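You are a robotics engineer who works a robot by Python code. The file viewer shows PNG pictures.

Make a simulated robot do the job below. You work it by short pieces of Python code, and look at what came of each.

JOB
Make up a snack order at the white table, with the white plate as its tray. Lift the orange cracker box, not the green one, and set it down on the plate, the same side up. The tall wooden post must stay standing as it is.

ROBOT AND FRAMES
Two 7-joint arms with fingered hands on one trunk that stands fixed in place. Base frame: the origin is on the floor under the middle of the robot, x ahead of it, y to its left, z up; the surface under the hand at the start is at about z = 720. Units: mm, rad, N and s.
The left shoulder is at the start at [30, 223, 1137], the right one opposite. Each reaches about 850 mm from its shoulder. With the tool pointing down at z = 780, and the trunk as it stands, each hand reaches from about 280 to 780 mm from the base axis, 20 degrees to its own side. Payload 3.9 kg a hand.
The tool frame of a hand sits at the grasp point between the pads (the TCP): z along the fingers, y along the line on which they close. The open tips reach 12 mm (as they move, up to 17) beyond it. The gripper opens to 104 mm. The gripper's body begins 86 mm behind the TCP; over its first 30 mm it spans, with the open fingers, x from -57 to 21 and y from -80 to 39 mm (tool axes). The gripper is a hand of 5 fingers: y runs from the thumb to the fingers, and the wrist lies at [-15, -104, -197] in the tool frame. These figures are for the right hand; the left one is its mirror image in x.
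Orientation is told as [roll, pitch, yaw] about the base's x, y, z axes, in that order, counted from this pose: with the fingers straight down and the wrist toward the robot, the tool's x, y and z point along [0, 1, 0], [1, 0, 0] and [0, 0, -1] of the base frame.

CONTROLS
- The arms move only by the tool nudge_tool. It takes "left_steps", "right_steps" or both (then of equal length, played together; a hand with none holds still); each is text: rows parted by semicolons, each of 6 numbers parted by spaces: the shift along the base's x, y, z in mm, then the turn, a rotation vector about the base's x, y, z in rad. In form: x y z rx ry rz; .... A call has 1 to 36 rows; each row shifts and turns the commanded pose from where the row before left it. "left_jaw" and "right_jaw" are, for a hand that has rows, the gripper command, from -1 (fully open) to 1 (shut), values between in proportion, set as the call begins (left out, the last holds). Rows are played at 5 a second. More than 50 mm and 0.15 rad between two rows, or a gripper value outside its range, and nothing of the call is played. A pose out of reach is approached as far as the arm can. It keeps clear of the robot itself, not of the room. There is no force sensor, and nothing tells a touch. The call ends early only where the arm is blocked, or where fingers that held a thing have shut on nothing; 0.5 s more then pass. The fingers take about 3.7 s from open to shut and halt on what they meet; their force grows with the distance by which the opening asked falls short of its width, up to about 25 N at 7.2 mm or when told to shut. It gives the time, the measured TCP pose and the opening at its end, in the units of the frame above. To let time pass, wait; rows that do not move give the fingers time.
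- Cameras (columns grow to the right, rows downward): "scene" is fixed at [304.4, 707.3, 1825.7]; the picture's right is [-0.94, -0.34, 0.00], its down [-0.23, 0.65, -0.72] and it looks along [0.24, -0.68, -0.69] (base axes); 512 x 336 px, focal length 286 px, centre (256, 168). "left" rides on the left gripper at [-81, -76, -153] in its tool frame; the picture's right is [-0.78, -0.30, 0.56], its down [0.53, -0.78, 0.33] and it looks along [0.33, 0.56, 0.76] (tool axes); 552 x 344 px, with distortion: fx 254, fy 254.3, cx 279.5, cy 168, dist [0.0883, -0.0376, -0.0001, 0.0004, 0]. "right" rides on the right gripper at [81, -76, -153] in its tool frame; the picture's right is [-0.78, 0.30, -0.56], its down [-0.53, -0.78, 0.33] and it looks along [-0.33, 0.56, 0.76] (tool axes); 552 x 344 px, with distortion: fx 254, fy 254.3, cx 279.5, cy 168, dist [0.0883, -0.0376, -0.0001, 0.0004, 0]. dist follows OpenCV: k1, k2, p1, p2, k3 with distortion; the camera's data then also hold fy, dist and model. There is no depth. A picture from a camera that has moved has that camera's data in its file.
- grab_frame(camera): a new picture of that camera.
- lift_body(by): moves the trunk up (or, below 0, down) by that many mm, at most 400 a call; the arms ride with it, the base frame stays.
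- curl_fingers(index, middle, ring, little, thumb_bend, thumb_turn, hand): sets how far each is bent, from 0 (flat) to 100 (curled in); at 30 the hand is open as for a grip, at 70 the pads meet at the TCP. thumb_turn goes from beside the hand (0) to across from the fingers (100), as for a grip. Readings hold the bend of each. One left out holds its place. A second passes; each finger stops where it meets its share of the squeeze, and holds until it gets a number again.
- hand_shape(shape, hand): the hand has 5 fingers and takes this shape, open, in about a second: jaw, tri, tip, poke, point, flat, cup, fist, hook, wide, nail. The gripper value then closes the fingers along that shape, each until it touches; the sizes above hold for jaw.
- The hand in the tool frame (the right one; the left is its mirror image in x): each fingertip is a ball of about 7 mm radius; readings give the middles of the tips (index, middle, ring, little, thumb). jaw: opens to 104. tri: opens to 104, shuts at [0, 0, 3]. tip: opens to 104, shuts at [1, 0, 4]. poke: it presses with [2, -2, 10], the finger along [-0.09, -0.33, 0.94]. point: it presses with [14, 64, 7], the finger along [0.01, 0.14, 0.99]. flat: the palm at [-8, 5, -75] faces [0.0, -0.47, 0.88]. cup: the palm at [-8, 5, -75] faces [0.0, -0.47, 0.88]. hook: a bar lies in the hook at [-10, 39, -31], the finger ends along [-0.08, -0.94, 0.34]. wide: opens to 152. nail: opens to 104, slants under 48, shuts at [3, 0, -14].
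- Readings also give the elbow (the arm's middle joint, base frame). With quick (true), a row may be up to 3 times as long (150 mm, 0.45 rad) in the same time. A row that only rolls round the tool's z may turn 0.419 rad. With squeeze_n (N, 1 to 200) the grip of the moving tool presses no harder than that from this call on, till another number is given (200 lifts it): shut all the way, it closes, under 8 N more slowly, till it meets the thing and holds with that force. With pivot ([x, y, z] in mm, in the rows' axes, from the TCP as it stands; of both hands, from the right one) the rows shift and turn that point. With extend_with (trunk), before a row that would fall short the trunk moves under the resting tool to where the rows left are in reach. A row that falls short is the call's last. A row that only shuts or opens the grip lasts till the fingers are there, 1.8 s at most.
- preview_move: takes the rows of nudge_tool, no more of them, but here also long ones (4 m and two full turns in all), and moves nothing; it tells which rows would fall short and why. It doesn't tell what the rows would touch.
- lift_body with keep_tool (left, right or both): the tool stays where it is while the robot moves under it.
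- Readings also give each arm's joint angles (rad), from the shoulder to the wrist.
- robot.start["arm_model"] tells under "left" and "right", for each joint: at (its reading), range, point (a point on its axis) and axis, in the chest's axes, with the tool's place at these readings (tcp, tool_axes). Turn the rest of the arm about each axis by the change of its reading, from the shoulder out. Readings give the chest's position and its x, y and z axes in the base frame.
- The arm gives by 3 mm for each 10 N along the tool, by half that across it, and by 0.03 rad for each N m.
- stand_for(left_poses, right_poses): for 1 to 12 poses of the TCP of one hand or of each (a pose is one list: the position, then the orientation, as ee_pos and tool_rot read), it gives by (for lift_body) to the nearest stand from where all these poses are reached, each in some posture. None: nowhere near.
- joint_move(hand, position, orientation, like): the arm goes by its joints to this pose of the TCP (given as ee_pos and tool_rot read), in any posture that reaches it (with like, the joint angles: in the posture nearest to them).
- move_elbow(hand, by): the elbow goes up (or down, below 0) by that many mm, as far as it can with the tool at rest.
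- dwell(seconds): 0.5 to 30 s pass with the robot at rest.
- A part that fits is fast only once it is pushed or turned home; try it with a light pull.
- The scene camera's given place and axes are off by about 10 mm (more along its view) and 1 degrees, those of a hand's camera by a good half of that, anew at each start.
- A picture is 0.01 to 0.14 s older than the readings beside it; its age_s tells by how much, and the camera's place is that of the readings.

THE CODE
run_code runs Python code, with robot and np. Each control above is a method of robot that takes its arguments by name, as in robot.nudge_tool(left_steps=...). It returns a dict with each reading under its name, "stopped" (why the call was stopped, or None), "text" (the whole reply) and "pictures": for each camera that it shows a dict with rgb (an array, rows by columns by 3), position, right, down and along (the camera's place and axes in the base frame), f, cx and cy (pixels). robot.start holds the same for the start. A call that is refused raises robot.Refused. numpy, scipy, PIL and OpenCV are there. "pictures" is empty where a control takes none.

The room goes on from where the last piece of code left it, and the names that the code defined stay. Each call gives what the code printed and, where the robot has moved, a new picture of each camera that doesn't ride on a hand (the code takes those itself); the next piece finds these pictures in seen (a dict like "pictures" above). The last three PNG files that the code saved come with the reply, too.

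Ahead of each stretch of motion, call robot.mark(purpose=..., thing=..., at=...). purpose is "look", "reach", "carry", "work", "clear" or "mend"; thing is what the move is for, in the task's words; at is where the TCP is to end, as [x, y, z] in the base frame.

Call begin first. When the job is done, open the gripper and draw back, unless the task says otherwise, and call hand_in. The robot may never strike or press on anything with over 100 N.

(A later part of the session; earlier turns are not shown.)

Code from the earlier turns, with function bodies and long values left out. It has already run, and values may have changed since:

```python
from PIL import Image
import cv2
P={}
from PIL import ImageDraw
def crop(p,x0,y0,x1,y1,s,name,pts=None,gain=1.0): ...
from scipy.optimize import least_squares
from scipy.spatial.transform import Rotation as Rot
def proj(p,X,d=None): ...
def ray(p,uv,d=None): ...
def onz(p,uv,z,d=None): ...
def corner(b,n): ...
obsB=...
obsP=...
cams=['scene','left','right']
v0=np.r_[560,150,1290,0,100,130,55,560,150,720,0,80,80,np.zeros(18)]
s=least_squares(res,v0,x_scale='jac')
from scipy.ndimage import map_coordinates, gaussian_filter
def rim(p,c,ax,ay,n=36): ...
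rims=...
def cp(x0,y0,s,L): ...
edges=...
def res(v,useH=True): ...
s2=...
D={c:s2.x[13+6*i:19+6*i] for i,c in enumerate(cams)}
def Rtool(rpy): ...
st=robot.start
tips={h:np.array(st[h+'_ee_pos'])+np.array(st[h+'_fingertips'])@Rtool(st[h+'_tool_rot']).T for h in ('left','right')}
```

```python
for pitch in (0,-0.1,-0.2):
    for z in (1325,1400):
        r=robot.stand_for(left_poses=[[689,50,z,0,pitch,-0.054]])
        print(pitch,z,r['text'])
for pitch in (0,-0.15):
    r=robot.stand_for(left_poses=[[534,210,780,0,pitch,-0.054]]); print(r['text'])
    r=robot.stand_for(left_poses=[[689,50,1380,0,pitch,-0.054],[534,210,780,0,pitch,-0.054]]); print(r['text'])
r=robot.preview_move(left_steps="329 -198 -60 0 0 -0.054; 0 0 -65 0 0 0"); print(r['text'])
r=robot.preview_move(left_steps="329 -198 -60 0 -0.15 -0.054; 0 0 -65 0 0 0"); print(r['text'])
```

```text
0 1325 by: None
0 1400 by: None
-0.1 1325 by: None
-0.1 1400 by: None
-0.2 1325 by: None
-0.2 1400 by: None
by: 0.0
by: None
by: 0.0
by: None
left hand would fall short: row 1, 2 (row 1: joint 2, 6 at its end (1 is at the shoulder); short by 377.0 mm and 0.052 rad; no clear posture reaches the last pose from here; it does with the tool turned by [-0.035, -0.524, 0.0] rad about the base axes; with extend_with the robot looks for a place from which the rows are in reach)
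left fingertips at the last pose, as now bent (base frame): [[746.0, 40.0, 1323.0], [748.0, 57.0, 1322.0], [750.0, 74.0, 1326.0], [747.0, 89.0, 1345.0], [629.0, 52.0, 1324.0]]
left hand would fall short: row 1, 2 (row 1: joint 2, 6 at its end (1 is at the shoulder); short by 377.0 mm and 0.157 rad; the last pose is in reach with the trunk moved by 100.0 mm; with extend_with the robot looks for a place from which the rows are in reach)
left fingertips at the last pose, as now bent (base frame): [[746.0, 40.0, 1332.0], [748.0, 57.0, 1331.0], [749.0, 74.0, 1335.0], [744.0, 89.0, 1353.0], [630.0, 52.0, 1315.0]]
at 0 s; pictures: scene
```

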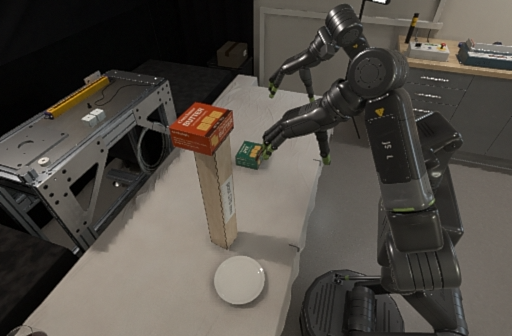

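```python
AM=robot.start['arm_model']
def fk(h,q,allp=False):
    m=AM[h]; R=np.eye(3); t=np.zeros(3); pts=[]
    for i in range(7):
        a=np.array(m['axis'][i]); a/=np.linalg.norm(a); p=np.array(m['point'][i])
        pts.append(R@p+t)
        Ri=Rot.from_rotvec(a*(q[i]-m['at'][i])).as_matrix()
        t=R@(p-Ri@p)+t; R=R@Ri
    T=R@np.array(m['tcp'])+t; RT=R@np.array(m['tool_axes']).T
    return (T,RT,np.array(pts)) if allp else (T,RT)
def chest(r): return np.array(r['chest position']),np.array(r['chest axes']).T
def ik(h,pos,R,ch,q0,w=0.0,marg=0.03):
    c,Rc=ch; pl=Rc.T@(np.array(pos)-c); Rl=Rc.T@R
    rg=np.array(AM[h]['range']); lo=rg[:,0]+marg; hi=rg[:,1]-marg
    q0=np.clip(q0,lo+1e-6,hi-1e-6)
    def f(q):
        T,RT=fk(h,q); return np.r_[T-pl,300*Rot.from_matrix(RT@Rl.T).as_rotvec(),w*(q-q0)]
    s=least_squares(f,q0,bounds=(lo,hi),max_nfev=60)
    return s.x,np.linalg.norm(s.fun[:6])
T,RT,pts=fk('left',AM['left']['at'],True)
print(np.linalg.norm(pts[3]-pts[1]),np.linalg.norm(pts[5]-pts[3]),RT.T@(pts[5]-T),RT.T@(pts[6]-T))
for q4 in (0.035,0.2,0.4,0.6):
    q=np.array(AM['left']['at']); q[3]=q4; _,_,pp=fk('left',q,True); print(q4,np.linalg.norm(pp[5]-pp[1]))
for h,y in (('left',55),('right',65)):
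  for pitch in (-0.1,-0.15,-0.2,-0.25,-0.3,-0.4,-0.5):
    out=[]
    for z in (1325,1345,1365,1385,1410):
        r=robot.stand_for(**{h+'_poses':[[689,y,z,0,pitch,-0.054]]}); out.append(r['by'])
    print(h,pitch,out)
```

```text
328.2205356159178 303.0934344389531 [  15.03  -104.385 -197.266] [  14.999  -71.269 -153.346]
0.035 630.6478236151588
0.2 630.8936667058655
0.4 625.4492443671191
0.6 613.7658439569176
left -0.1 [None, None, None, None, None]
left -0.15 [None, None, None, None, None]
left -0.2 [None, None, None, None, None]
left -0.25 [None, None, None, None, None]
left -0.3 [100.0, None, None, None, None]
left -0.4 [100.0, 100.0, 100.0, 100.0, None]
left -0.5 [100.0, 100.0, 100.0, 100.0, 100.0]
right -0.1 [None, None, None, None, None]
right -0.15 [None, None, None, None, None]
right -0.2 [None, None, None, None, None]
right -0.25 [None, None, None, None, None]
right -0.3 [None, None, None, None, None]
right -0.4 [None, None, None, None, None]
right -0.5 [None, None, None, None, None]
at 0 s; pictures: scene
```

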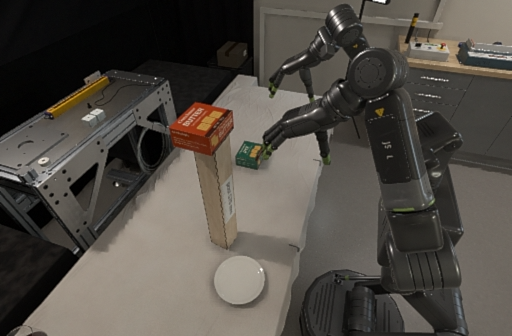

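```python
ch0=chest(st); chU=(ch0[0]+[0,0,135],ch0[1])
q0=np.array(st['left_joint angles'])
def W(ch,x): return ch[0]+np.asarray(x)@ch[1].T
rng=np.random.default_rng(0); rg=np.array(AM['left']['range'])
def sols(pos,rpy,ch,n=60):
    out=[]
    for i in range(n):
        q,e=ik('left',pos,Rtool(rpy),ch,rng.uniform(rg[:,0],rg[:,1]))
        if e<1: out.append(q)
    return sorted(out,key=lambda q:np.abs(q-q0).sum())
for pos,rpy in (([689,50,1330],[0,-.15,-.054]),([540,140,1450],[0,-.2,-.054])):
    print(pos)
    for q in sols(pos,rpy,chU):
        _,_,pp=fk('left',q,True)
        path=np.array([W(chU,fk('left',q0+(q-q0)*t)[0]) for t in np.linspace(0,1,21)])
        a,b=path[0],path[-1]; u=(b-a)/np.linalg.norm(b-a); tt=np.clip((path-a)@u,0,np.linalg.norm(b-a))
        dev=np.linalg.norm(path-a-tt[:,None]*u,axis=1).max()
        print(q.round(2),W(chU,pp[3]).round(),round(dev),path[:,2].min().round())
```

```text
[689, 50, 1330]
[ 1.84  0.04 -0.94  0.77  0.79 -1.48  0.53] [ 348.  222. 1349.] 557 1139.0
[ 1.73 -0.08 -0.52  0.77  0.37 -1.58  0.38] [ 352.  188. 1319.] 586 1113.0
[ 1.89  0.07 -1.09  0.77  0.93 -1.43  0.57] [ 345.  230. 1362.] 547 1147.0
[ 1.92  0.09 -1.17  0.77  1.   -1.4   0.59] [ 343.  234. 1369.] 543 1150.0
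[ 1.92  0.09 -1.18  0.77  1.01 -1.4   0.59] [ 342.  234. 1370.] 542 1151.0
[ 1.95  0.1  -1.26  0.77  1.08 -1.37  0.6 ] [ 340.  237. 1377.] 538 1154.0
[ 1.99  0.11 -1.37  0.77  1.19 -1.33  0.62] [ 336.  240. 1388.] 531 1159.0
[ 1.99  0.11 -1.38  0.77  1.19 -1.33  0.62] [ 336.  240. 1388.] 531 1159.0
[ 2.    0.11 -1.39  0.77  1.2  -1.33  0.63] [ 335.  240. 1389.] 530 1159.0
[ 1.68 -0.29  0.03  0.77 -0.18 -1.6   0.15] [ 343.  131. 1304.] 629 1076.0
[ 2.02  0.11 -1.45  0.77  1.25 -1.3   0.63] [ 333.  241. 1394.] 527 1161.0
[ 1.69 -0.36  0.23  0.77 -0.37 -1.58  0.07] [ 336.  112. 1306.] 644 1065.0
[ 2.19  0.09 -1.92  0.77  1.7  -1.11  0.65] [ 312.  235. 1438.] 502 1173.0
[ 2.19  0.09 -1.92  0.77  1.7  -1.11  0.65] [ 312.  235. 1438.] 502 1173.0
[ 2.32  0.02 -2.3   0.77  2.1  -0.97  0.59] [ 293.  215. 1467.] 483 1174.0
[ 2.33 -0.   -2.37  0.77  2.17 -0.94  0.58] [ 290.  210. 1471.] 479 1174.0
[ 2.06  0.11 -1.56  0.77 -1.79  1.26 -2.5 ] [ 329.  242. 1405.] 724 1322.0
[ 2.03  0.11 -1.49  0.77 -1.85  1.29 -2.5 ] [ 332.  241. 1399.] 724 1321.0
[ 2.    0.11 -1.4   0.77 -1.93  1.32 -2.52] [ 335.  240. 1390.] 724 1321.0
[ 1.99  0.11 -1.37  0.77 -1.96  1.33 -2.52] [ 336.  239. 1387.] 723 1321.0
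[ 1.9   0.08 -1.11  0.77 -2.19  1.42 -2.57] [ 344.  231. 1364.] 724 1318.0
[ 2.3   0.03 -2.24  0.77 -1.12  0.99 -2.53] [ 297.  219. 1462.] 731 1293.0
[ 2.3   0.03 -2.26  0.77 -1.09  0.98 -2.54] [ 296.  218. 1464.] 731 1289.0
[540, 140, 1450]
[ 1.92  0.33 -0.71  1.37  0.88 -1.97  0.61] [ 328.  317. 1372.] 453 1280.0
[ 1.91  0.33 -0.71  1.37  0.88 -1.97  0.61] [ 328.  317. 1371.] 453 1279.0
[ 2.01  0.41 -0.9   1.37  1.06 -1.86  0.69] [ 311.  341. 1394.] 438 1297.0
[ 2.1   0.47 -1.07  1.37  1.19 -1.77  0.74] [ 294.  356. 1414.] 428 1309.0
[ 2.12  0.47 -1.1   1.37  1.21 -1.75  0.75] [ 291.  358. 1417.] 427 1311.0
[ 2.15  0.49 -1.16  1.37  1.26 -1.72  0.76] [ 285.  362. 1425.] 423 1315.0
[ 2.26  0.52 -1.34  1.37  1.38 -1.61  0.78] [ 266.  370. 1446.] 415 1325.0
[ 2.32  0.53 -1.45  1.37  1.45 -1.55  0.79] [ 255.  372. 1458.] 411 1329.0
[ 2.36  0.53 -1.5   1.37  1.49 -1.52  0.8 ] [ 249.  373. 1465.] 409 1331.0
[ 2.42  0.53 -1.6   1.37  1.55 -1.47  0.8 ] [ 238.  373. 1476.] 406 1335.0
[ 2.27  0.52 -1.35  1.37 -1.75  1.61 -2.36] [ 265.  370. 1447.] 612 1450.0
[ 2.28  0.52 -1.38  1.37 -1.73  1.59 -2.35] [ 262.  371. 1450.] 612 1450.0
[ 2.34  0.53 -1.48  1.37 -1.67  1.53 -2.35] [ 251.  373. 1462.] 614 1450.0
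[ 2.03  0.43 -0.94  1.37 -2.05  1.84 -2.44] [ 307.  344. 1398.] 608 1446.0
[ 2.43  0.53 -1.62  1.37 -1.57  1.45 -2.34] [ 236.  373. 1479.] 618 1450.0
[ 2.63  0.49 -1.95  1.37 -1.35  1.26 -2.36] [ 199.  363. 1516.] 624 1450.0
[ 2.71  0.46 -2.09  1.37 -1.24  1.18 -2.39] [ 183.  354. 1531.] 626 1450.0
[ 2.84  0.37 -2.34  1.37 -1.02  1.04 -2.46] [ 155.  329. 1556.] 627 1450.0
at 0 s; pictures: none, as the robot has not moved
```

```python
for z in (1400,1500,1550,1600,1650,1700,1750):
    print(z,[robot.stand_for(left_poses=[[x,200,z,0,-0.8,0]])['by'] for x in (600,630,660,690,720,750,780,810)])
for p in (0,-0.05,-0.1,-0.15,-0.2):
  for z in (1330,1380):
    r=robot.preview_move(left_steps=f"329 -198 {z-1450} 0 {p} -0.054"); print(p,z,r['text'].split('\n')[0][100:260])
```

```text
1400 [0.0, 0.0, 100.0, 100.0, 100.0, 100.0, 100.0, None]
1500 [100.0, 100.0, 100.0, 100.0, 100.0, None, None, None]
1550 [100.0, 100.0, 100.0, 100.0, None, None, None, None]
1600 [100.0, 100.0, None, None, None, None, None, None]
1650 [None, None, None, None, None, None, None, None]
1700 [None, None, None, None, None, None, None, None]
1750 [None, None, None, None, None, None, None, None]
0 1330 .0 mm and 0.052 rad; no clear posture reaches the last pose from here; it does with the tool turned by [-0.035, -0.524, 0.0] rad about the base axes; with exten
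0 1380 .0 mm and 0.052 rad; no clear posture reaches the last pose from here; with extend_with the robot looks for a place from which the rows are in reach)
-0.05 1330 .0 mm and 0.07 rad; no clear posture reaches the last pose from here; it does with the tool turned by [-0.035, -0.524, 0.0] rad about the base axes; with extend
-0.05 1380 .0 mm and 0.07 rad; no clear posture reaches the last pose from here; with extend_with the robot looks for a place from which the rows are in reach)
-0.1 1330 .0 mm and 0.105 rad; no clear posture reaches the last pose from here; it does with the tool turned by [-0.035, -0.524, 0.0] rad about the base axes; with exten
-0.1 1380 .0 mm and 0.105 rad; no clear posture reaches the last pose from here; with extend_with the robot looks for a place from which the rows are in reach)
-0.15 1330 .0 mm and 0.14 rad; the last pose is in reach with the trunk moved by 100.0 mm; with extend_with the robot looks for a place from which the rows are in reach)
-0.15 1380 .0 mm and 0.157 rad; no clear posture reaches the last pose from here; it does with the tool turned by [-0.035, -0.524, 0.0] rad about the base axes; with exten
-0.2 1330 .0 mm and 0.192 rad; the last pose is in reach with the trunk moved by 100.0 mm; with extend_with the robot looks for a place from which the rows are in reach)
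-0.2 1380 .0 mm and 0.192 rad; no clear posture reaches the last pose from here; it does with the tool turned by [-0.035, -0.524, 0.0] rad about the base axes; with exten
at 0 s; pictures: scene
```

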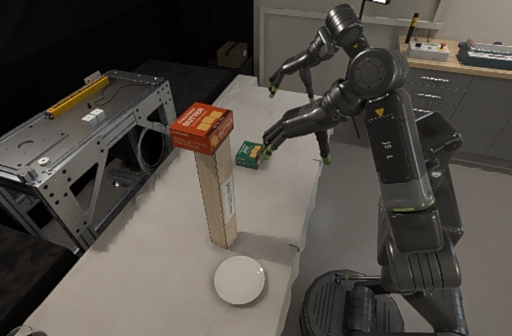

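```python
print(robot.preview_move(left_steps="0 0 -45 0 0 0;0 0 -45 0 0 0;0 0 -45 0 0 0")['text'])
r=robot.preview_move(left_steps="0 0 -135 0 0 0"); print({k:v for k,v in r.items() if k!='pictures'})
from scipy.optimize import minimize
def pathstats(qa,qb,ch,n=13):
    F=[fk('left',qa+(qb-qa)*t) for t in np.linspace(0,1,n)]
    path=np.array([W(ch,f[0]) for f in F])
    a,b=path[0],path[-1]; L=np.linalg.norm(b-a); u=(b-a)/max(L,1e-6); tt=np.clip((path-a)@u,0,L)
    dev=np.linalg.norm(path-a-tt[:,None]*u,axis=1).max()
    ang=sum(Rot.from_matrix(F[i+1][1]@F[i][1].T).magnitude() for i in range(n-1))
    return path,dev,np.linalg.norm(np.diff(path,axis=0),axis=1).sum(),ang,ch[1]@F[-1][1]
def rpy_of(R): return Rot.from_matrix(R@np.array([[0,1,0],[1,0,0],[0,0,-1.]]).T).as_euler('xyz')
def planswing(qa,ch,goal=np.array([660,60,1400]),Rg=Rtool([0,-.3,-.054]),j2max=1.0):
    def cost(q):
        path,dev,L,ang,Re=pathstats(qa,q,ch,9)
        sink=min(path[0,2],path[-1,2])-path[:,2].min()
        return L+np.linalg.norm(goal-path[-1])+100*(ang+Rot.from_matrix(Re@Rg.T).magnitude())+0.5*max(0,dev-150)**2+0.5*max(0,sink-20)**2+0.5*max(0,path[:,0].max()-520)**2
    b=[(lo+.15,hi-.15) for lo,hi in rg]; b[1]=(0,j2max); b[0]=(1.3,2.6)
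    o=minimize(cost,[1.8,j2max,-.7,1.9,1.2,-1.7,.7],bounds=b,method='SLSQP')
    path,dev,L,ang,Re=pathstats(qa,o.x,ch)
    print(o.fun,o.x,dev,L,ang,rpy_of(Re)); print(path.round().T)
    return o.x
qk,e=ik('left',st['left_ee_pos'],Rtool([0,0,0]),chU,q0,w=1); print(qk,e)
planswing(qk,chU); planswing(q0,chU)
```

```text
every row is in reach
left fingertips at the last pose, as now bent (base frame): [[417.0, 241.0, 1313.0], [418.0, 258.0, 1312.0], [419.0, 275.0, 1316.0], [416.0, 290.0, 1335.0], [300.0, 247.0, 1314.0]]
{'stopped': None, 'text': 'every row is in reach\nleft fingertips at the last pose, as now bent (base frame): [[417.0, 241.0, 1313.0], [418.0, 258.0, 1312.0], [419.0, 275.0, 1316.0], [416.0, 290.0, 1335.0], [300.0, 247.0, 1314.0]]', 'every row is in reach': '', 'left fingertips at the last pose, as now bent (base frame)': [[417.0, 241.0, 1313.0], [418.0, 258.0, 1312.0], [419.0, 275.0, 1316.0], [416.0, 290.0, 1335.0], [300.0, 247.0, 1314.0]]}
[-0.294  2.246  1.325  1.725  1.942 -1.716  0.813] 0.005260615557899533
899.5952955782677 [ 1.3    1.     0.205  2.177  1.535 -1.588  0.704] 138.08349782791723 320.9336567577068 1.2090358030003907 [-0.4   -0.797 -0.203]
[[ 360.  348.  335.  324.  315.  311.  312.  316.  324.  332.  339.  342.  339.]
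 [ 249.  290.  327.  357.  380.  396.  402.  400.  389.  370.  343.  310.  270.]
 [1450. 1460. 1463. 1461. 1455. 1447. 1438. 1431. 1428. 1430. 1438. 1450. 1467.]]
1111.2024860896063 [ 1.3    1.     0.551  2.328  1.618 -1.857  0.689] 151.50452865536187 449.2120667532686 1.2254968464725369 [-0.206 -0.905 -0.219]
[[ 359.  326.  296.  269.  249.  236.  230.  232.  239.  248.  257.  262.  262.]
 [ 248.  299.  345.  384.  414.  435.  446.  446.  436.  416.  387.  351.  309.]
 [1586. 1592. 1589. 1576. 1556. 1532. 1507. 1484. 1466. 1453. 1448. 1448. 1453.]]
at 0 s; pictures: scene
```

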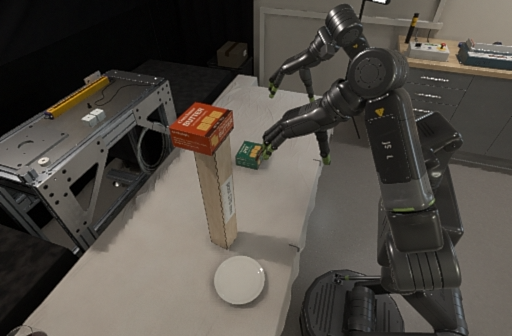

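```python
robot.mark(purpose="reach",thing="orange cracker box",at=[689,50,1330])
r=robot.lift_body(by=135,keep_tool="left"); print(r['text']); last=r
def snap(c,name=None,s=3,gain=1.3):
    p=robot.grab_frame(camera=c)['pictures'][c]
    if name:
        im=Image.fromarray(np.clip(p['rgb']*gain,0,255).astype(np.uint8)); im.resize((im.width*s,im.height*s),Image.BICUBIC).save(name)
    return p
R1=snap('right','b.png')
```

```text
time_s: 2.5
left_ee_pos: [361.9, 248.4, 1449.5]
left_tool_rot: [-0.001, 0.001, -0.001]
left_width: 103.5
left_shape: jaw
left_bend: [30.0, 30.0, 30.0, 30.0, 30.0, 97.0]
left_fingertips: [[-5.5, 57.7, 2.7], [10.5, 58.8, 3.5], [27.9, 60.3, 0.2], [43.4, 57.4, -19.1], [0.3, -59.2, 1.7]]
left_joint angles: [-0.382, 2.265, 1.295, 1.698, 1.927, -1.674, 0.794]
left_elbow: [101.4, 462.5, 1481.1]
right_ee_pos: [434.4, -30.2, 1553.3]
right_tool_rot: [-0.004, 0.002, 0.0]
right_width: 103.6
right_shape: jaw
right_bend: [30.0, 30.0, 30.0, 30.0, 30.0, 97.0]
right_fingertips: [[6.9, 58.7, 2.7], [-10.8, 59.3, 4.2], [-28.3, 59.1, 0.0], [-42.7, 57.7, -19.8], [-0.7, -59.1, 2.1]]
right_joint angles: [2.492, 0.059, -1.414, 0.752, -1.504, 1.89, -2.416]
right_elbow: [207.1, -221.0, 1538.0]
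trunk travel left (down, up): [-389.0, 2.0]
chest position: [-28.6, 1.3, 1273.6]
chest axes: [[1.0, 0.0, -0.0009], [0.0, 1.0, -0.0014], [0.0009, 0.0014, 1.0]]
at 3 s; pictures: scene, b.png
```

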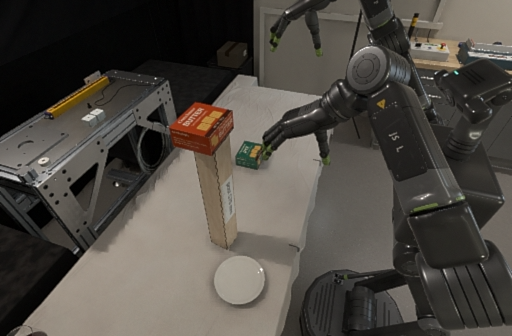

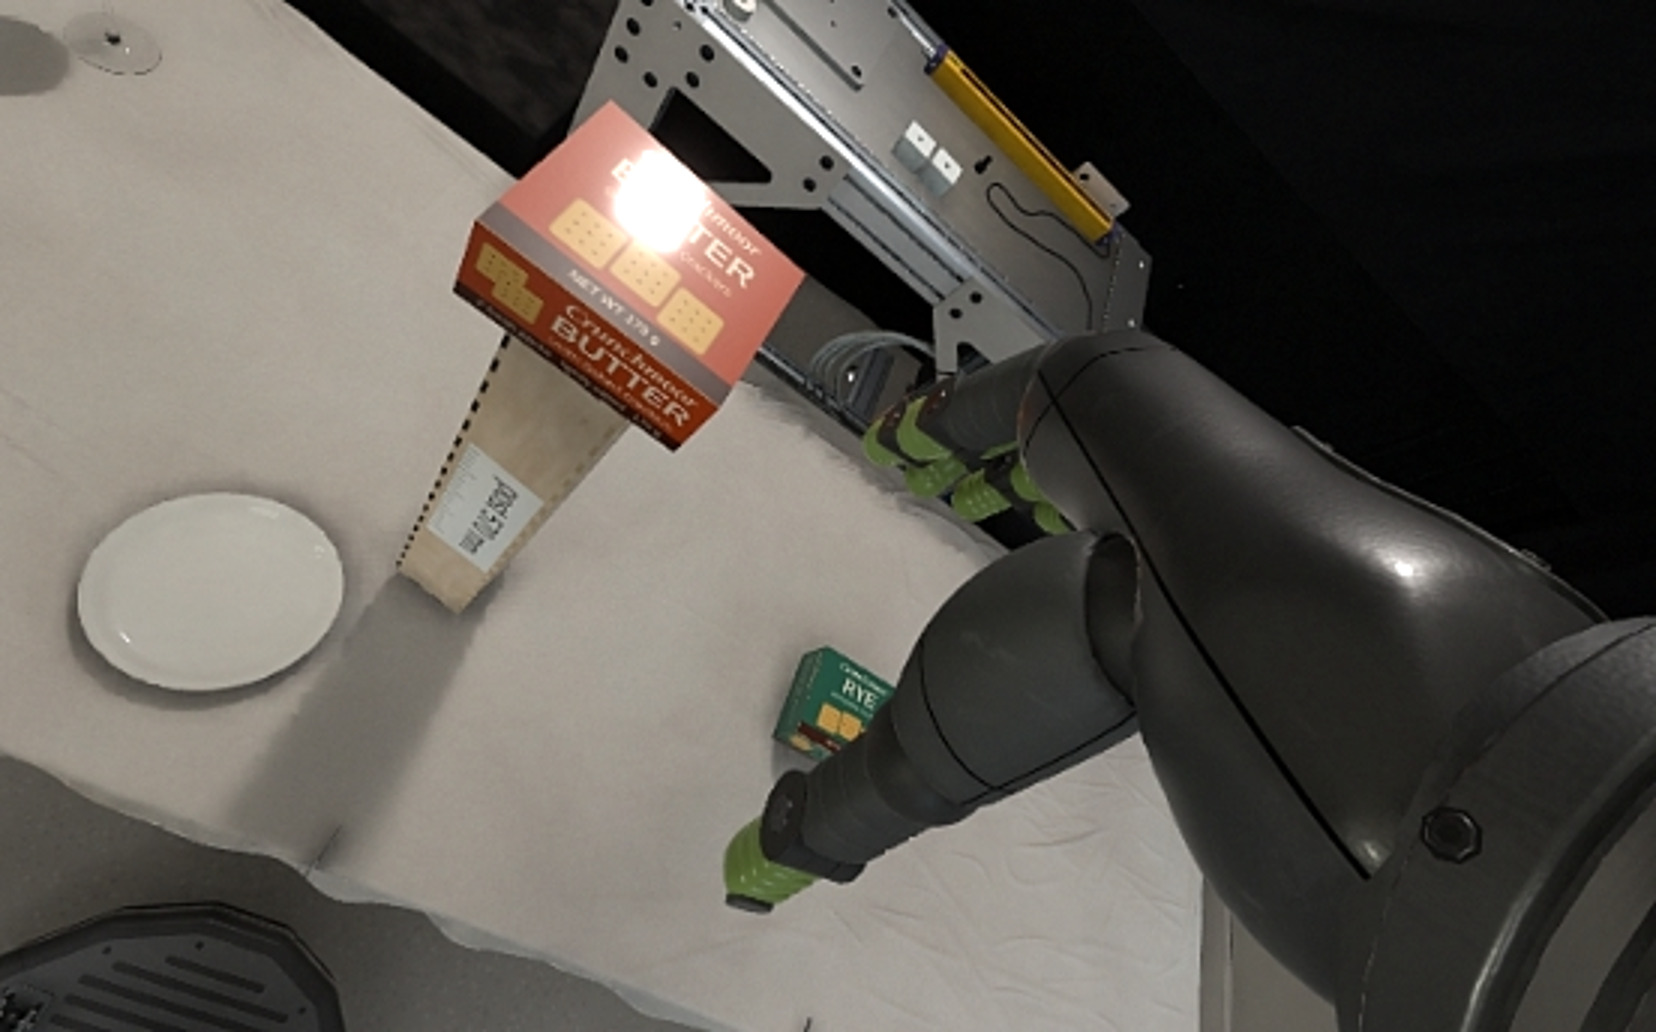

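```python
names=['NLT','NRT','FRT','FLT','NLB','NRB','FRB','FLB']
B=s2.x[:7].copy(); PO=np.r_[s2.x[7:13],570]; PL=s2.x[31:35].copy()
crop(R1,140,25,280,160,8,'a.png',pts=proj(R1,[corner(B,n) for n in names],D['right']),gain=1.3)
ch=chest(last); qa=np.array(last['left_joint angles'])
print(W(ch,fk('left',qa)[0]))
for j2 in (1.1,0.9,0.7):
    qs=planswing(qa,ch,goal=np.array([670,60,1400]),Rg=Rtool([-.15,-.35,-.054]),j2max=j2)
```

```text
[ 359.902  246.685 1448.904]
864.3742382668127 [ 1.3    1.1   -0.112  2.277  1.475 -1.773  0.879] 150.0136327807872 365.1214092224612 0.9774571476517291 [-0.226 -0.442 -0.088]
[[ 360.  346.  331.  317.  307.  301.  301.  306.  314.  323.  332.  338.  340.]
 [ 247.  293.  334.  366.  391.  405.  410.  405.  391.  369.  340.  305.  266.]
 [1449. 1453. 1450. 1441. 1427. 1411. 1394. 1379. 1368. 1362. 1362. 1366. 1375.]]
944.9008037077267 [ 1.3    0.9    0.242  2.363  1.651 -1.857  0.904] 151.01085569888616 349.0397975315815 1.1672943061869874 [-0.312 -0.643 -0.287]
[[ 360.  339.  317.  299.  284.  275.  272.  272.  275.  279.  280.  278.  270.]
 [ 247.  290.  327.  355.  375.  385.  385.  377.  360.  335.  305.  270.  232.]
 [1449. 1456. 1456. 1449. 1437. 1424. 1410. 1399. 1393. 1391. 1395. 1402. 1412.]]
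885.9907829332179 [ 1.3    0.7   -1.085  2.225  2.712  1.186 -1.439] 123.671015579911 391.045104479502 2.231954363371849 [-1.306 -1.264  0.963]
[[ 360.  372.  385.  399.  414.  430.  448.  467.  487.  505.  517.  520.  509.]
 [ 247.  270.  290.  304.  313.  317.  316.  306.  287.  253.  205.  147.   86.]
 [1449. 1447. 1446. 1448. 1452. 1458. 1465. 1469. 1469. 1464. 1453. 1436. 1411.]]
at 3 s; pictures: a.png
```

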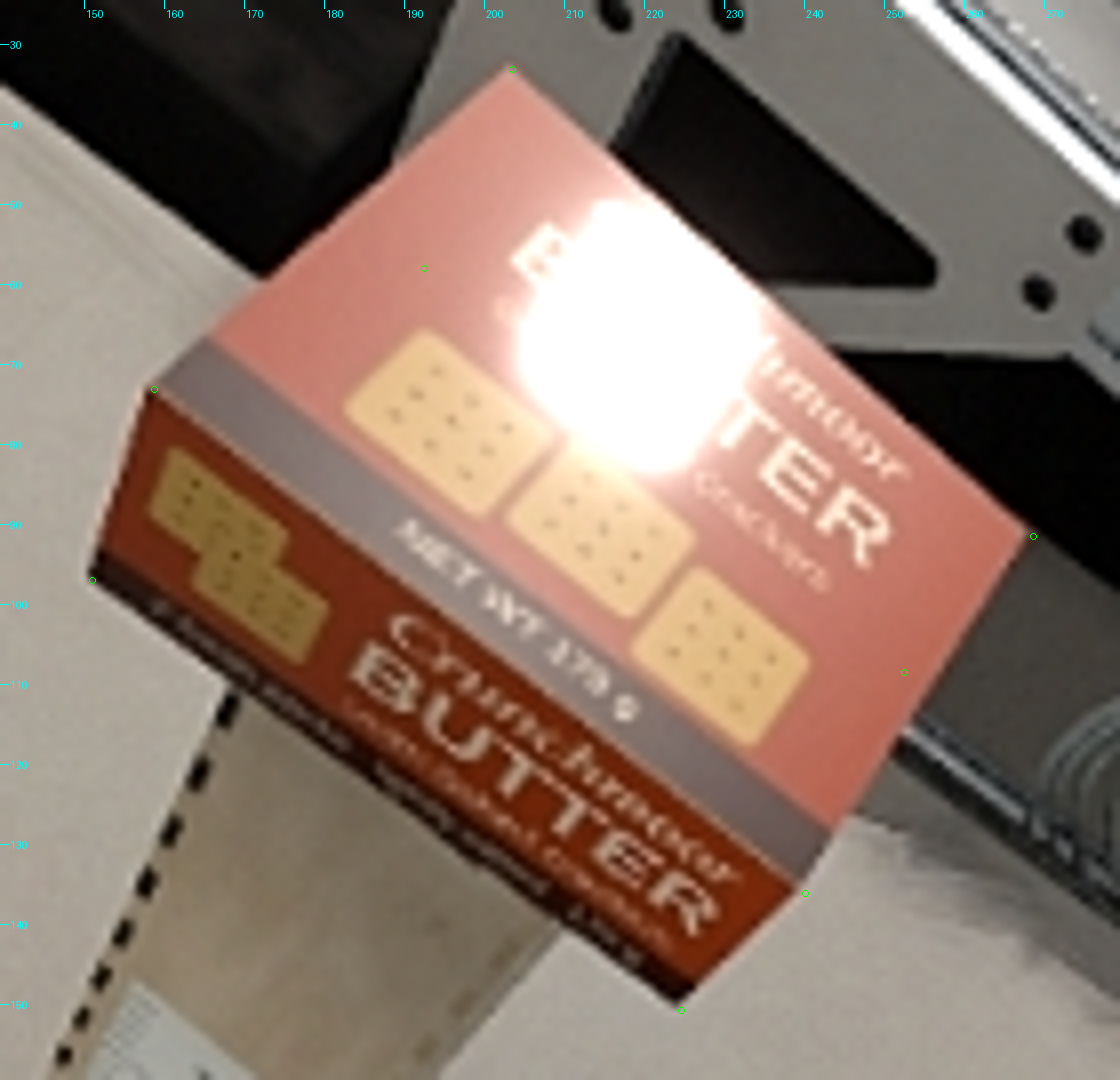

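```python
r=robot.hand_shape(shape="wide",hand="left"); print(r['text']); last=r
S1=snap('scene'); L1=snap('left')
def tipsW(r): return np.array(r['left_ee_pos'])+np.array(r['left_fingertips'])@Rtool(r['left_tool_rot']).T
crop(S1,235,70,365,180,9,'a.png',pts=proj(S1,tipsW(r),D['scene']),gain=1.6)
crop(L1,130,80,380,344,4,'b.png',pts=proj(L1,tipsW(r),D['left']),gain=1.6)
```

```text
time_s: 3.4
left_ee_pos: [360.5, 248.3, 1449.5]
left_tool_rot: [-0.001, 0.001, -0.001]
left_width: 149.6
left_shape: wide
left_bend: [15.0, 18.0, 15.0, 2.0, 0.0, 100.0]
left_fingertips: [[-6.2, 81.5, -13.1], [11.3, 80.9, -11.3], [28.1, 80.7, -15.7], [44.8, 76.1, -35.3], [0.9, -83.1, -14.1]]
left_joint angles: [-0.382, 2.267, 1.295, 1.695, 1.929, -1.676, 0.792]
left_elbow: [101.4, 462.5, 1481.1]
right_ee_pos: [434.0, -30.4, 1553.8]
right_tool_rot: [-0.002, 0.002, 0.0]
right_width: 103.6
right_shape: jaw
right_bend: [30.0, 30.0, 30.0, 30.0, 30.0, 97.0]
right_fingertips: [[6.9, 58.7, 2.7], [-10.8, 59.3, 4.2], [-28.3, 59.1, 0.0], [-42.7, 57.7, -19.8], [-0.7, -59.1, 2.1]]
right_joint angles: [2.494, 0.059, -1.414, 0.75, -1.503, 1.89, -2.417]
right_elbow: [207.1, -221.0, 1538.0]
trunk travel left (down, up): [-389.0, 2.0]
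chest position: [-28.8, 1.2, 1273.4]
chest axes: [[1.0, 0.0, -0.0008], [0.0, 1.0, -0.0014], [0.0008, 0.0014, 1.0]]
at 3 s; pictures: scene, a.png, b.png
```

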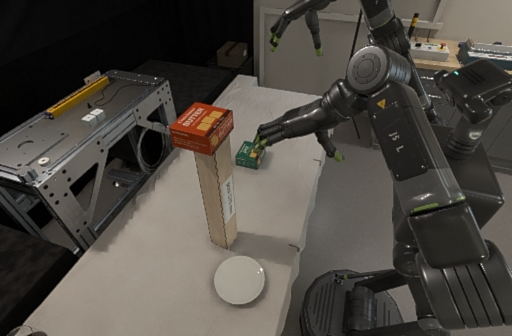

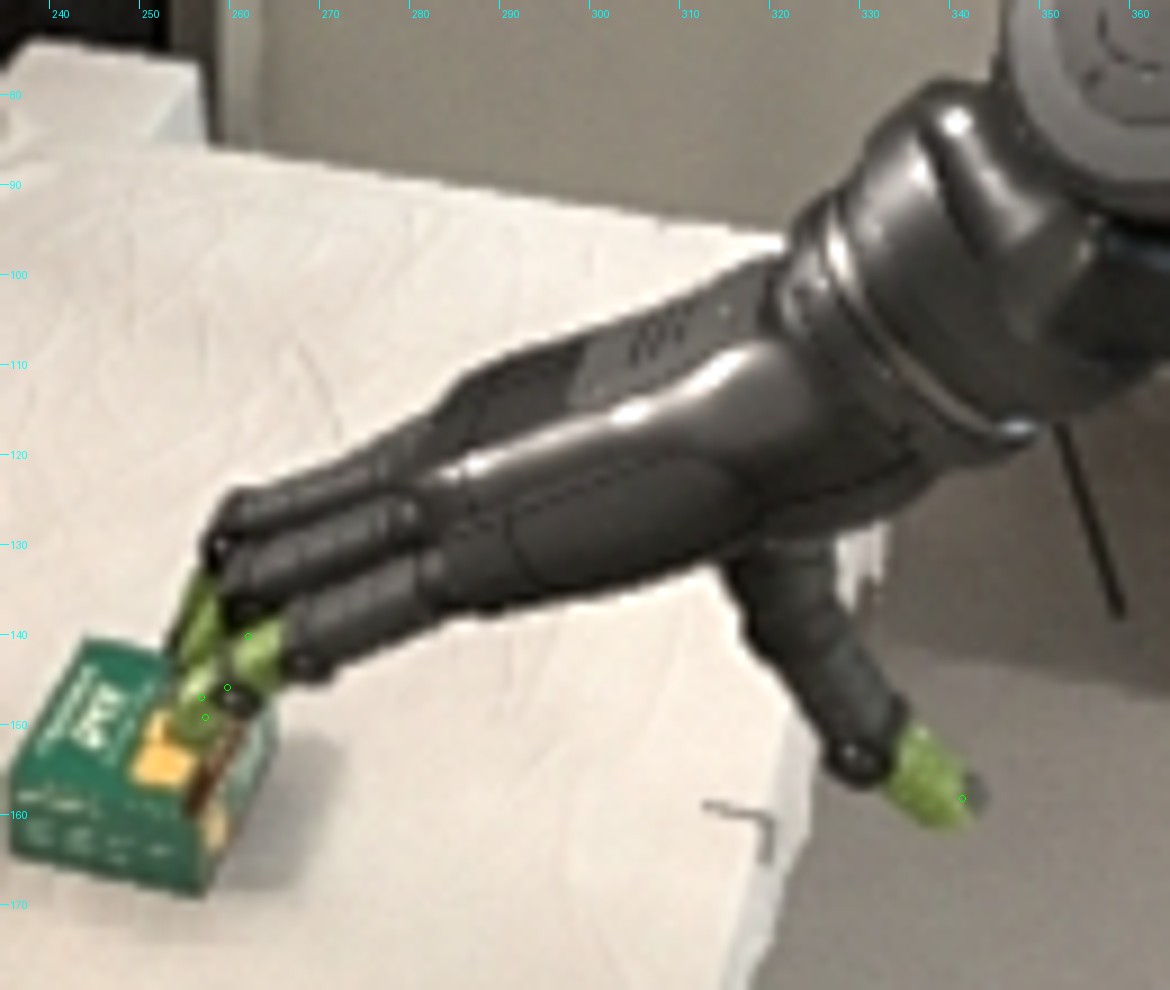

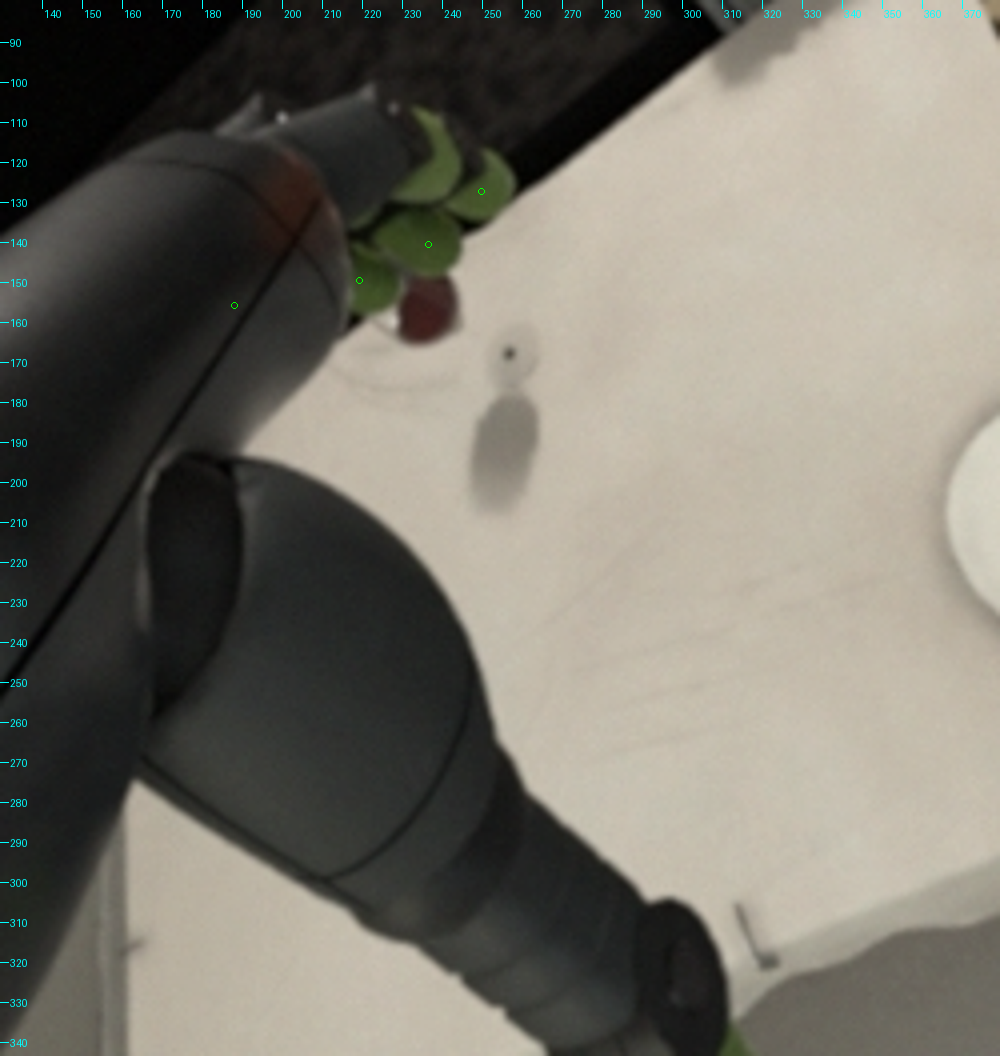

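```python
def ontoolx(p,uv,x,r,d):
    c,v=ray(p,uv,d); R=Rtool(r['left_tool_rot']); c=R.T@(c-np.array(r['left_ee_pos'])); v=v@R
    return c+v*((x-c[0])/v[:,0])[:,None]
off=np.array([1.5,0])
print('wide thumb',ontoolx(S1,np.array(cp(235,70,9,[(950,798),(872,738),(810,640),(775,565)]))+off,0,last,D['scene']))
print('wide thumb cap',ontoolx(S1,np.array(cp(235,70,9,[(858,765)]))+off,10,last,D['scene']))
print('wide thumb inner',ontoolx(S1,np.array(cp(235,70,9,[(945,828),(915,822),(885,795),(830,770),(790,700),(745,620),(722,572)]))+off,3,last,D['scene']))
print('jaw thumb',ontoolx(P['scene'],np.array(cp(245,60,8,[(655,815),(635,735),(612,650),(590,575)]))+off,0,st,D['scene']))
print('jaw thumb cap',ontoolx(P['scene'],np.array(cp(245,60,8,[(625,760)]))+off,10,st,D['scene']))
print('ring',ontoolx(S1,np.array(cp(235,70,9,[(213,688),(245,580),(400,505)]))+off,28,last,D['scene']))
print('middle',ontoolx(S1,np.array(cp(235,70,9,[(188,697),(230,520)]))+off,11,last,D['scene']))
print('L wide thumb cap',ontoolx(L1,cp(130,80,4,[(680,965)]),-10,last,D['left']))
print('L wide thumb inner',ontoolx(L1,cp(130,80,4,[(735,1030),(640,900),(530,790),(460,630)]),-3,last,D['left']))
print('L jaw thumb cap',ontoolx(P['left'],cp(170,110,4,[(535,735)]),-10,st,D['left']))
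print('L jaw index caps',ontoolx(P['right'],cp(220,110,4,[(372,90),(310,125)]),13,{'left_tool_rot':st['right_tool_rot'],'left_ee_pos':st['right_ee_pos']},D['right']))
print('glass',onz(L1,[(257,168)],720,D['left']),onz(R1,[(37.3,14)],720,D['right']))
crop(S1,255,0,345,70,12,'a.png',gain=1.8)
```

```text
wide thumb [[  0.    -83.336 -13.568]
 [  0.    -64.42  -25.54 ]
 [  0.    -47.416 -47.998]
 [ -0.    -37.363 -65.143]]
wide thumb cap [[ 10.    -62.768 -25.54 ]]
wide thumb inner [[  3.    -83.799  -7.502]
 [  3.    -77.365  -7.446]
 [  3.    -69.831 -13.201]
 [  3.    -57.3   -16.978]
 [  3.    -45.953 -33.656]
 [  3.    -33.557 -52.125]
 [  3.    -27.137 -63.082]]
jaw thumb [[ -0.    -59.134   1.964]
 [  0.    -50.252 -21.822]
 [  0.    -40.881 -45.742]
 [  0.    -32.613 -65.778]]
jaw thumb cap [[ 10.    -49.362 -21.634]]
ring [[ 28.     75.955 -25.165]
 [ 28.     69.043 -56.2  ]
 [ 28.     36.612 -82.421]]
middle [[ 11.     87.419  -6.66 ]
 [ 11.     77.832 -58.336]]
L wide thumb cap [[-10.    -62.131 -32.184]]
L wide thumb inner [[ -3.    -69.005 -12.177]
 [ -3.    -53.609 -25.346]
 [ -3.    -40.617 -42.487]
 [ -3.    -20.977 -49.018]]
L jaw thumb cap [[-10.    -50.778 -19.822]]
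L jaw index caps [[ 13.     56.176 -31.064]
 [ 13.     58.517 -10.499]]
glass [[1017.922  676.76   720.   ]] [[1008.116  670.701  720.   ]]
at 3 s; pictures: a.png
```

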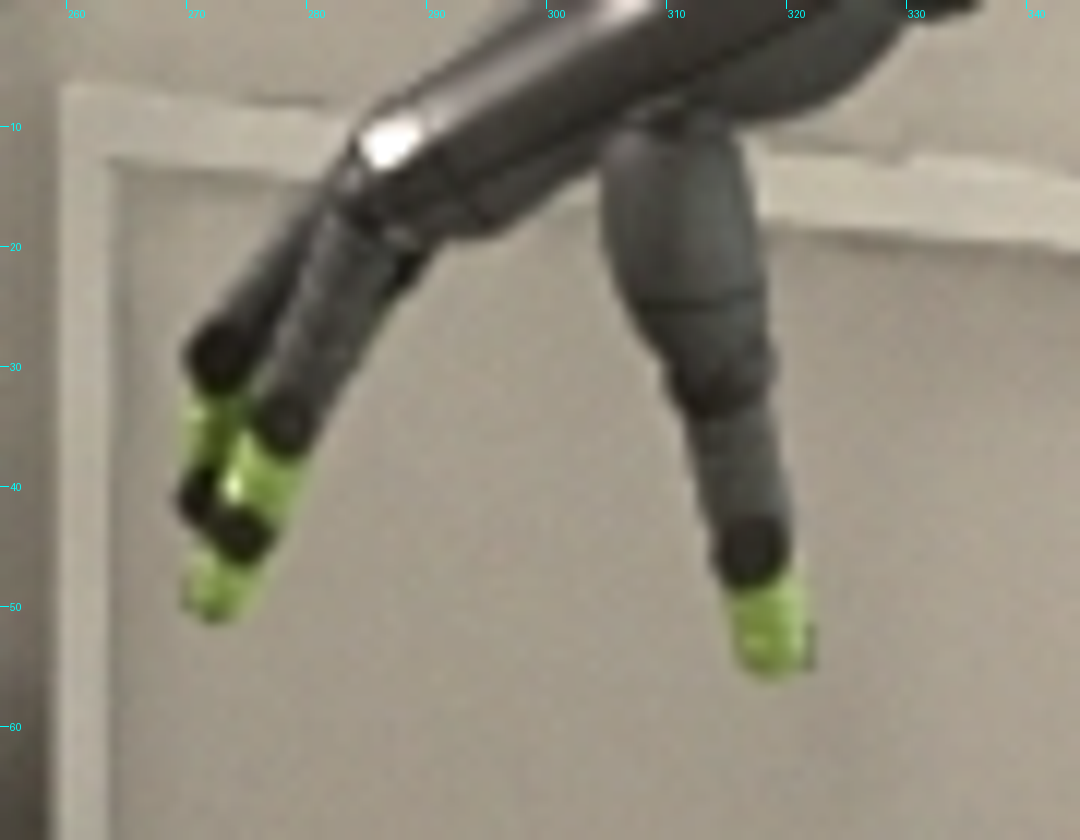

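```python
A_=np.radians(68); PHI=np.radians(38); TW=0.06
def Rclamp(h,yaw,a=A_,phi=PHI,tw=TW):
    sg=1 if h=='left' else -1
    n=np.array([0,-sg,0.]); t=np.array([np.cos(phi),0,-np.sin(phi)])
    y=-np.cos(a)*n+np.sin(a)*t; z=np.sin(a)*n+np.cos(a)*t; x=np.cross(y,z)
    R=np.c_[x,y,z]
    l=sg*x  # toward little finger
    ax=np.cross(l,n); R=Rot.from_rotvec(ax*tw).as_matrix()@R
    return Rot.from_rotvec([0,0,yaw]).as_matrix()@R
CT={'left':np.array([11.1,81.0,-13.4]),'right':np.array([-11.1,81.0,-13.4])}
def clamp_pose(h,c,yaw,gap,half=76):
    sg=1 if h=='left' else -1
    R=Rclamp(h,yaw); p=np.array(c,float)+Rot.from_rotvec([0,0,yaw]).apply([0,sg*(half+7+gap),0])
    return p-R@CT[h],R
ch=chest(last); cur={h:np.array(last[h+'_joint angles']) for h in ('left','right')}
G=np.array([B[0],B[1],1326]); 
for h in ('left','right'):
    q=cur[h] if h=='right' else np.array([1.4,.6,-.6,1.3,0.,-1.1,.7])
    for c,yaw,gap in ((G,B[3],30),(G,B[3],0),(G+[0,0,30],B[3],0),([534,220,1340],0,0),([534,220,1050],0,0),([534,220,778],0,0)):
        p,R=clamp_pose(h,c,yaw,gap); q,e=ik(h,p,R,ch,q,w=1); _,_,pp=fk(h,q,True)
        print(h,p.round(),rpy_of(R).round(2),q.round(2),round(e,1),W(ch,pp[3]).round(),W(ch,pp[5]).round())
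p,R=clamp_pose('left',G,B[3],0); print(p+np.array(last['left_fingertips'])@R.T)
p,R=clamp_pose('right',G,B[3],30)
d=p-np.array(last['right_ee_pos']); rv=Rot.from_matrix(R@Rtool(last['right_tool_rot']).T).as_rotvec()
p2,R2=clamp_pose('right',[534,220,1350],B[3],0)
print(robot.preview_move(right_steps=' '.join(f'{v:.3f}' for v in np.r_[d,rv])+';'+' '.join(f'{v:.3f}' for v in np.r_[p2-p,0,0,0])+';0 0 -575 0 0 0')['text'])
```

```text
left [ 646.  134. 1380.] [-1.34  0.63  0.43] [ 1.34  0.12  0.03  1.26  0.69 -1.69  1.61] 0.0 [ 332.  263. 1218.] [ 505.  284. 1466.]
left [ 644.  104. 1380.] [-1.34  0.63  0.43] [ 1.33  0.07 -0.    1.28  0.66 -1.68  1.65] 0.0 [ 333.  247. 1216.] [ 503.  255. 1466.]
left [ 644.  104. 1410.] [-1.34  0.63  0.43] [ 1.42  0.07 -0.01  1.21  0.66 -1.69  1.66] 0.0 [ 337.  247. 1243.] [ 503.  255. 1496.]
left [ 487.  261. 1394.] [-1.34  0.63  0.48] [ 1.17  0.54  0.13  1.78  1.15 -1.98  1.9 ] 0.0 [ 277.  393. 1184.] [ 338.  404. 1480.]
left [ 487.  261. 1104.] [-1.34  0.63  0.48] [ 0.31  0.33  0.37  1.97  1.01 -1.56  1.41] 0.0 [123. 337. 987.] [ 338.  404. 1190.]
left [487. 261. 832.] [-1.34  0.63  0.48] [ 0.11  0.15  0.4   1.36  1.1  -1.1   0.65] 0.0 [ 64. 280. 955.] [338. 404. 918.]
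right [ 638.   -8. 1380.] [ 1.34  0.63 -0.53] [ 1.73  0.45 -1.18  1.36 -1.88  1.06 -0.77] 0.0 [ 309. -349. 1328.] [ 482. -142. 1466.]
right [ 640.   22. 1380.] [ 1.34  0.63 -0.53] [ 1.74  0.38 -1.2   1.32 -1.92  1.05 -0.73] 0.0 [ 316. -327. 1333.] [ 483. -112. 1466.]
right [ 640.   22. 1410.] [ 1.34  0.63 -0.53] [ 1.79  0.35 -1.18  1.25 -1.88  1.09 -0.77] 0.0 [ 316. -318. 1349.] [ 483. -112. 1496.]
right [ 487.  179. 1394.] [ 1.34  0.63 -0.48] [ 1.85  0.13 -1.22  1.61 -2.09  1.27 -0.22] 0.0 [ 324. -245. 1369.] [ 338.   37. 1480.]
right [ 487.  179. 1104.] [ 1.34  0.63 -0.48] [ 1.29  0.19 -1.54  1.79 -2.78  1.07  0.05] 0.0 [ 323. -266. 1184.] [ 338.   37. 1190.]
right [487. 179. 832.] [ 1.34  0.63 -0.48] [ 0.15 -0.37 -0.29  1.13 -2.83  0.41 -1.83] 15.8 [ 76. -99. 977.] [343.  24. 907.]
[[ 704.318  143.87  1339.258]
 [ 693.583  141.502 1325.509]
 [ 681.843  145.126 1313.234]
 [ 662.681  161.594 1306.467]
 [ 578.546   89.478 1430.732]]
right hand would fall short: row 3 (row 3: joint 5 at its end (1 is at the shoulder); short by 209.0 mm and 0.0 rad; another posture of the arm reaches the last pose; with extend_with the robot looks for a place from which the rows are in reach)
right fingertips at the last pose, as now bent (base frame): [[531.0, 158.0, 801.0], [521.0, 160.0, 787.0], [510.0, 158.0, 774.0], [492.0, 143.0, 767.0], [445.0, 206.0, 865.0]]
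at 3 s; pictures: scene
```

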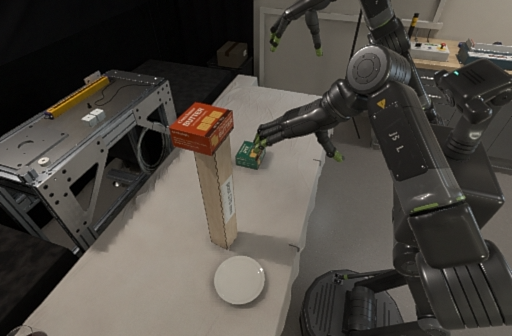

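```python
def rows_from(p0,R0,poses):
    out=[]
    for p,R in poses:
        out.append(np.r_[p-p0,Rot.from_matrix(R@R0.T).as_rotvec()]); p0,R0=p,R
    return np.array(out)
def txt(rows): return '; '.join(' '.join(f'{v:.2f}' for v in r[:3])+' '+' '.join(f'{v:.5f}' for v in r[3:]) for r in rows)
def clamp_pose(h,c,yaw,gap,half=76,**k):
    sg=1 if h=='left' else -1
    R=Rclamp(h,yaw,**k); p=np.array(c,float)+Rot.from_rotvec([0,0,yaw]).apply([0,sg*(half+7+gap),0])
    return p-R@CT[h],R
def pose_of(r,h): return np.array(r[h+'_ee_pos']),Rtool(r[h+'_tool_rot'])
for phi in (25,32,40):
  for a in (68,76):
    for yf in (0.1,0.25,0.4):
        k=dict(phi=np.radians(phi),a=np.radians(a))
        seq=[(G,B[3],30),(G,B[3],0),(G+[0,0,30],B[3],0),([560,190,1345],yf*.4,0),([530,222,1250],yf*.7,0),([530,222,1050],yf,0),([534,220,770],yf,0)]
        ps=[clamp_pose('right',*x,**k) for x in seq]
        t=robot.preview_move(right_steps=txt(rows_from(*pose_of(last,'right'),ps)))['text'].split('\n')[0]
        print(phi,a,yf,t[:170])
```

```text
25 68 0.1 right hand would fall short: row 6, 7 (row 6: joint 5 at its end (1 is at the shoulder); short by 86.0 mm and 0.017 rad; another posture of the arm reaches the last pose;
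25 68 0.25 every row is in reach
25 68 0.4 every row is in reach
25 76 0.1 every row is in reach
25 76 0.25 every row is in reach
25 76 0.4 every row is in reach
32 68 0.1 right hand would fall short: row 6, 7 (row 6: joint 5 at its end (1 is at the shoulder); short by 8.0 mm and 0.0 rad; another posture of the arm reaches the last pose; wi
32 68 0.25 every row is in reach
32 68 0.4 every row is in reach
32 76 0.1 every row is in reach
32 76 0.25 every row is in reach
32 76 0.4 every row is in reach
40 68 0.1 right hand would fall short: row 7 (row 7: joint 5 at its end (1 is at the shoulder); short by 179.0 mm and 0.0 rad; another posture of the arm reaches the last pose; wit
40 68 0.25 every row is in reach
40 68 0.4 every row is in reach
40 76 0.1 every row is in reach
40 76 0.25 every row is in reach
40 76 0.4 every row is in reach
at 3 s; pictures: scene
```

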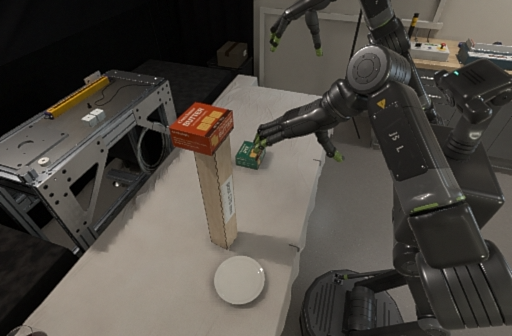

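```python
KK=dict(a=np.radians(72),phi=np.radians(33))
pg,Rg=clamp_pose('left',G,B[3],35,**KK)
qa=cur['left']
handpts=np.array([[11,81,-13],[0,-83,-14],[45,76,-35],[-81,-76,-153],[15,-104,-197]])
def cost(q):
    path,dev,L,ang,Re=pathstats(qa,q,ch,9)
    sink=min(path[0,2],path[-1,2])-path[:,2].min()
    return L+np.linalg.norm(pg-path[-1])+120*(ang+Rot.from_matrix(Re@Rg.T).magnitude())+0.5*max(0,dev-165)**2+0.5*max(0,sink-20)**2+0.5*max(0,path[:,0].max()-520)**2+0.5*max(0,200-path[-1,1])**2
cands=[]
for j2,j1 in ((1.0,1.2),(0.85,1.2),(0.85,1.5),(0.7,1.2)):
    b=[(lo+.15,hi-.15) for lo,hi in rg]; b[1]=(0,j2); b[0]=(j1,2.6); b[5]=(-1.75,-0.5)
    o=minimize(cost,[1.6,j2,-.5,1.9,1.8,-1.2,1.3],bounds=b,method='SLSQP')
    path,dev,L,ang,Re=pathstats(qa,o.x,ch); cands.append(o.x)
    print(round(o.fun),o.x,round(dev),round(L),round(ang,2),rpy_of(Re),Rot.from_matrix(Re@Rg.T).magnitude()); print(path.round().T)
print(pg,rpy_of(Rg))
```

```text
882 [ 1.2    1.     0.13   2.041  1.777 -1.75   2.204] 141 319 1.87 [-1.447  0.546  0.305] 0.023984671714241
[[ 359.  345.  331.  318.  309.  304.  304.  309.  316.  324.  331.  334.  333.]
 [ 246.  287.  322.  351.  373.  387.  393.  390.  378.  358.  331.  296.  256.]
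 [1449. 1459. 1463. 1461. 1456. 1447. 1438. 1431. 1427. 1428. 1434. 1445. 1459.]]
942 [ 1.2    0.85   0.202  2.052  1.681 -1.75   2.17 ] 165 357 1.96 [-1.553  0.454  0.209] 0.16195568037116287
[[ 359.  345.  331.  318.  310.  306.  308.  315.  324.  334.  341.  344.  339.]
 [ 246.  290.  329.  360.  384.  398.  403.  398.  384.  360.  328.  289.  244.]
 [1449. 1460. 1464. 1462. 1455. 1446. 1436. 1430. 1428. 1431. 1441. 1457. 1477.]]
1008 [ 1.5    0.85  -0.088  2.02   1.683 -1.75   2.365] 168 415 2.0 [-1.504  0.515  0.253] 0.08567813787195983
[[ 359.  344.  328.  315.  307.  306.  311.  320.  332.  342.  347.  344.  331.]
 [ 246.  294.  335.  368.  392.  405.  407.  396.  375.  343.  301.  252.  198.]
 [1449. 1463. 1469. 1467. 1460. 1451. 1443. 1440. 1443. 1453. 1469. 1490. 1512.]]
1012 [ 1.2    0.7    0.296  2.119  1.636 -1.75   2.181] 165 379 2.06 [-1.662  0.354  0.096] 0.3182428038456018
[[ 359.  344.  328.  315.  307.  304.  306.  313.  322.  330.  335.  333.  321.]
 [ 246.  292.  332.  363.  386.  399.  402.  395.  377.  350.  314.  272.  224.]
 [1449. 1461. 1464. 1461. 1453. 1443. 1434. 1429. 1429. 1436. 1450. 1470. 1493.]]
[ 639.295  144.365 1376.894] [-1.428  0.563  0.32 ]
at 3 s; pictures: none, as the robot has not moved
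```

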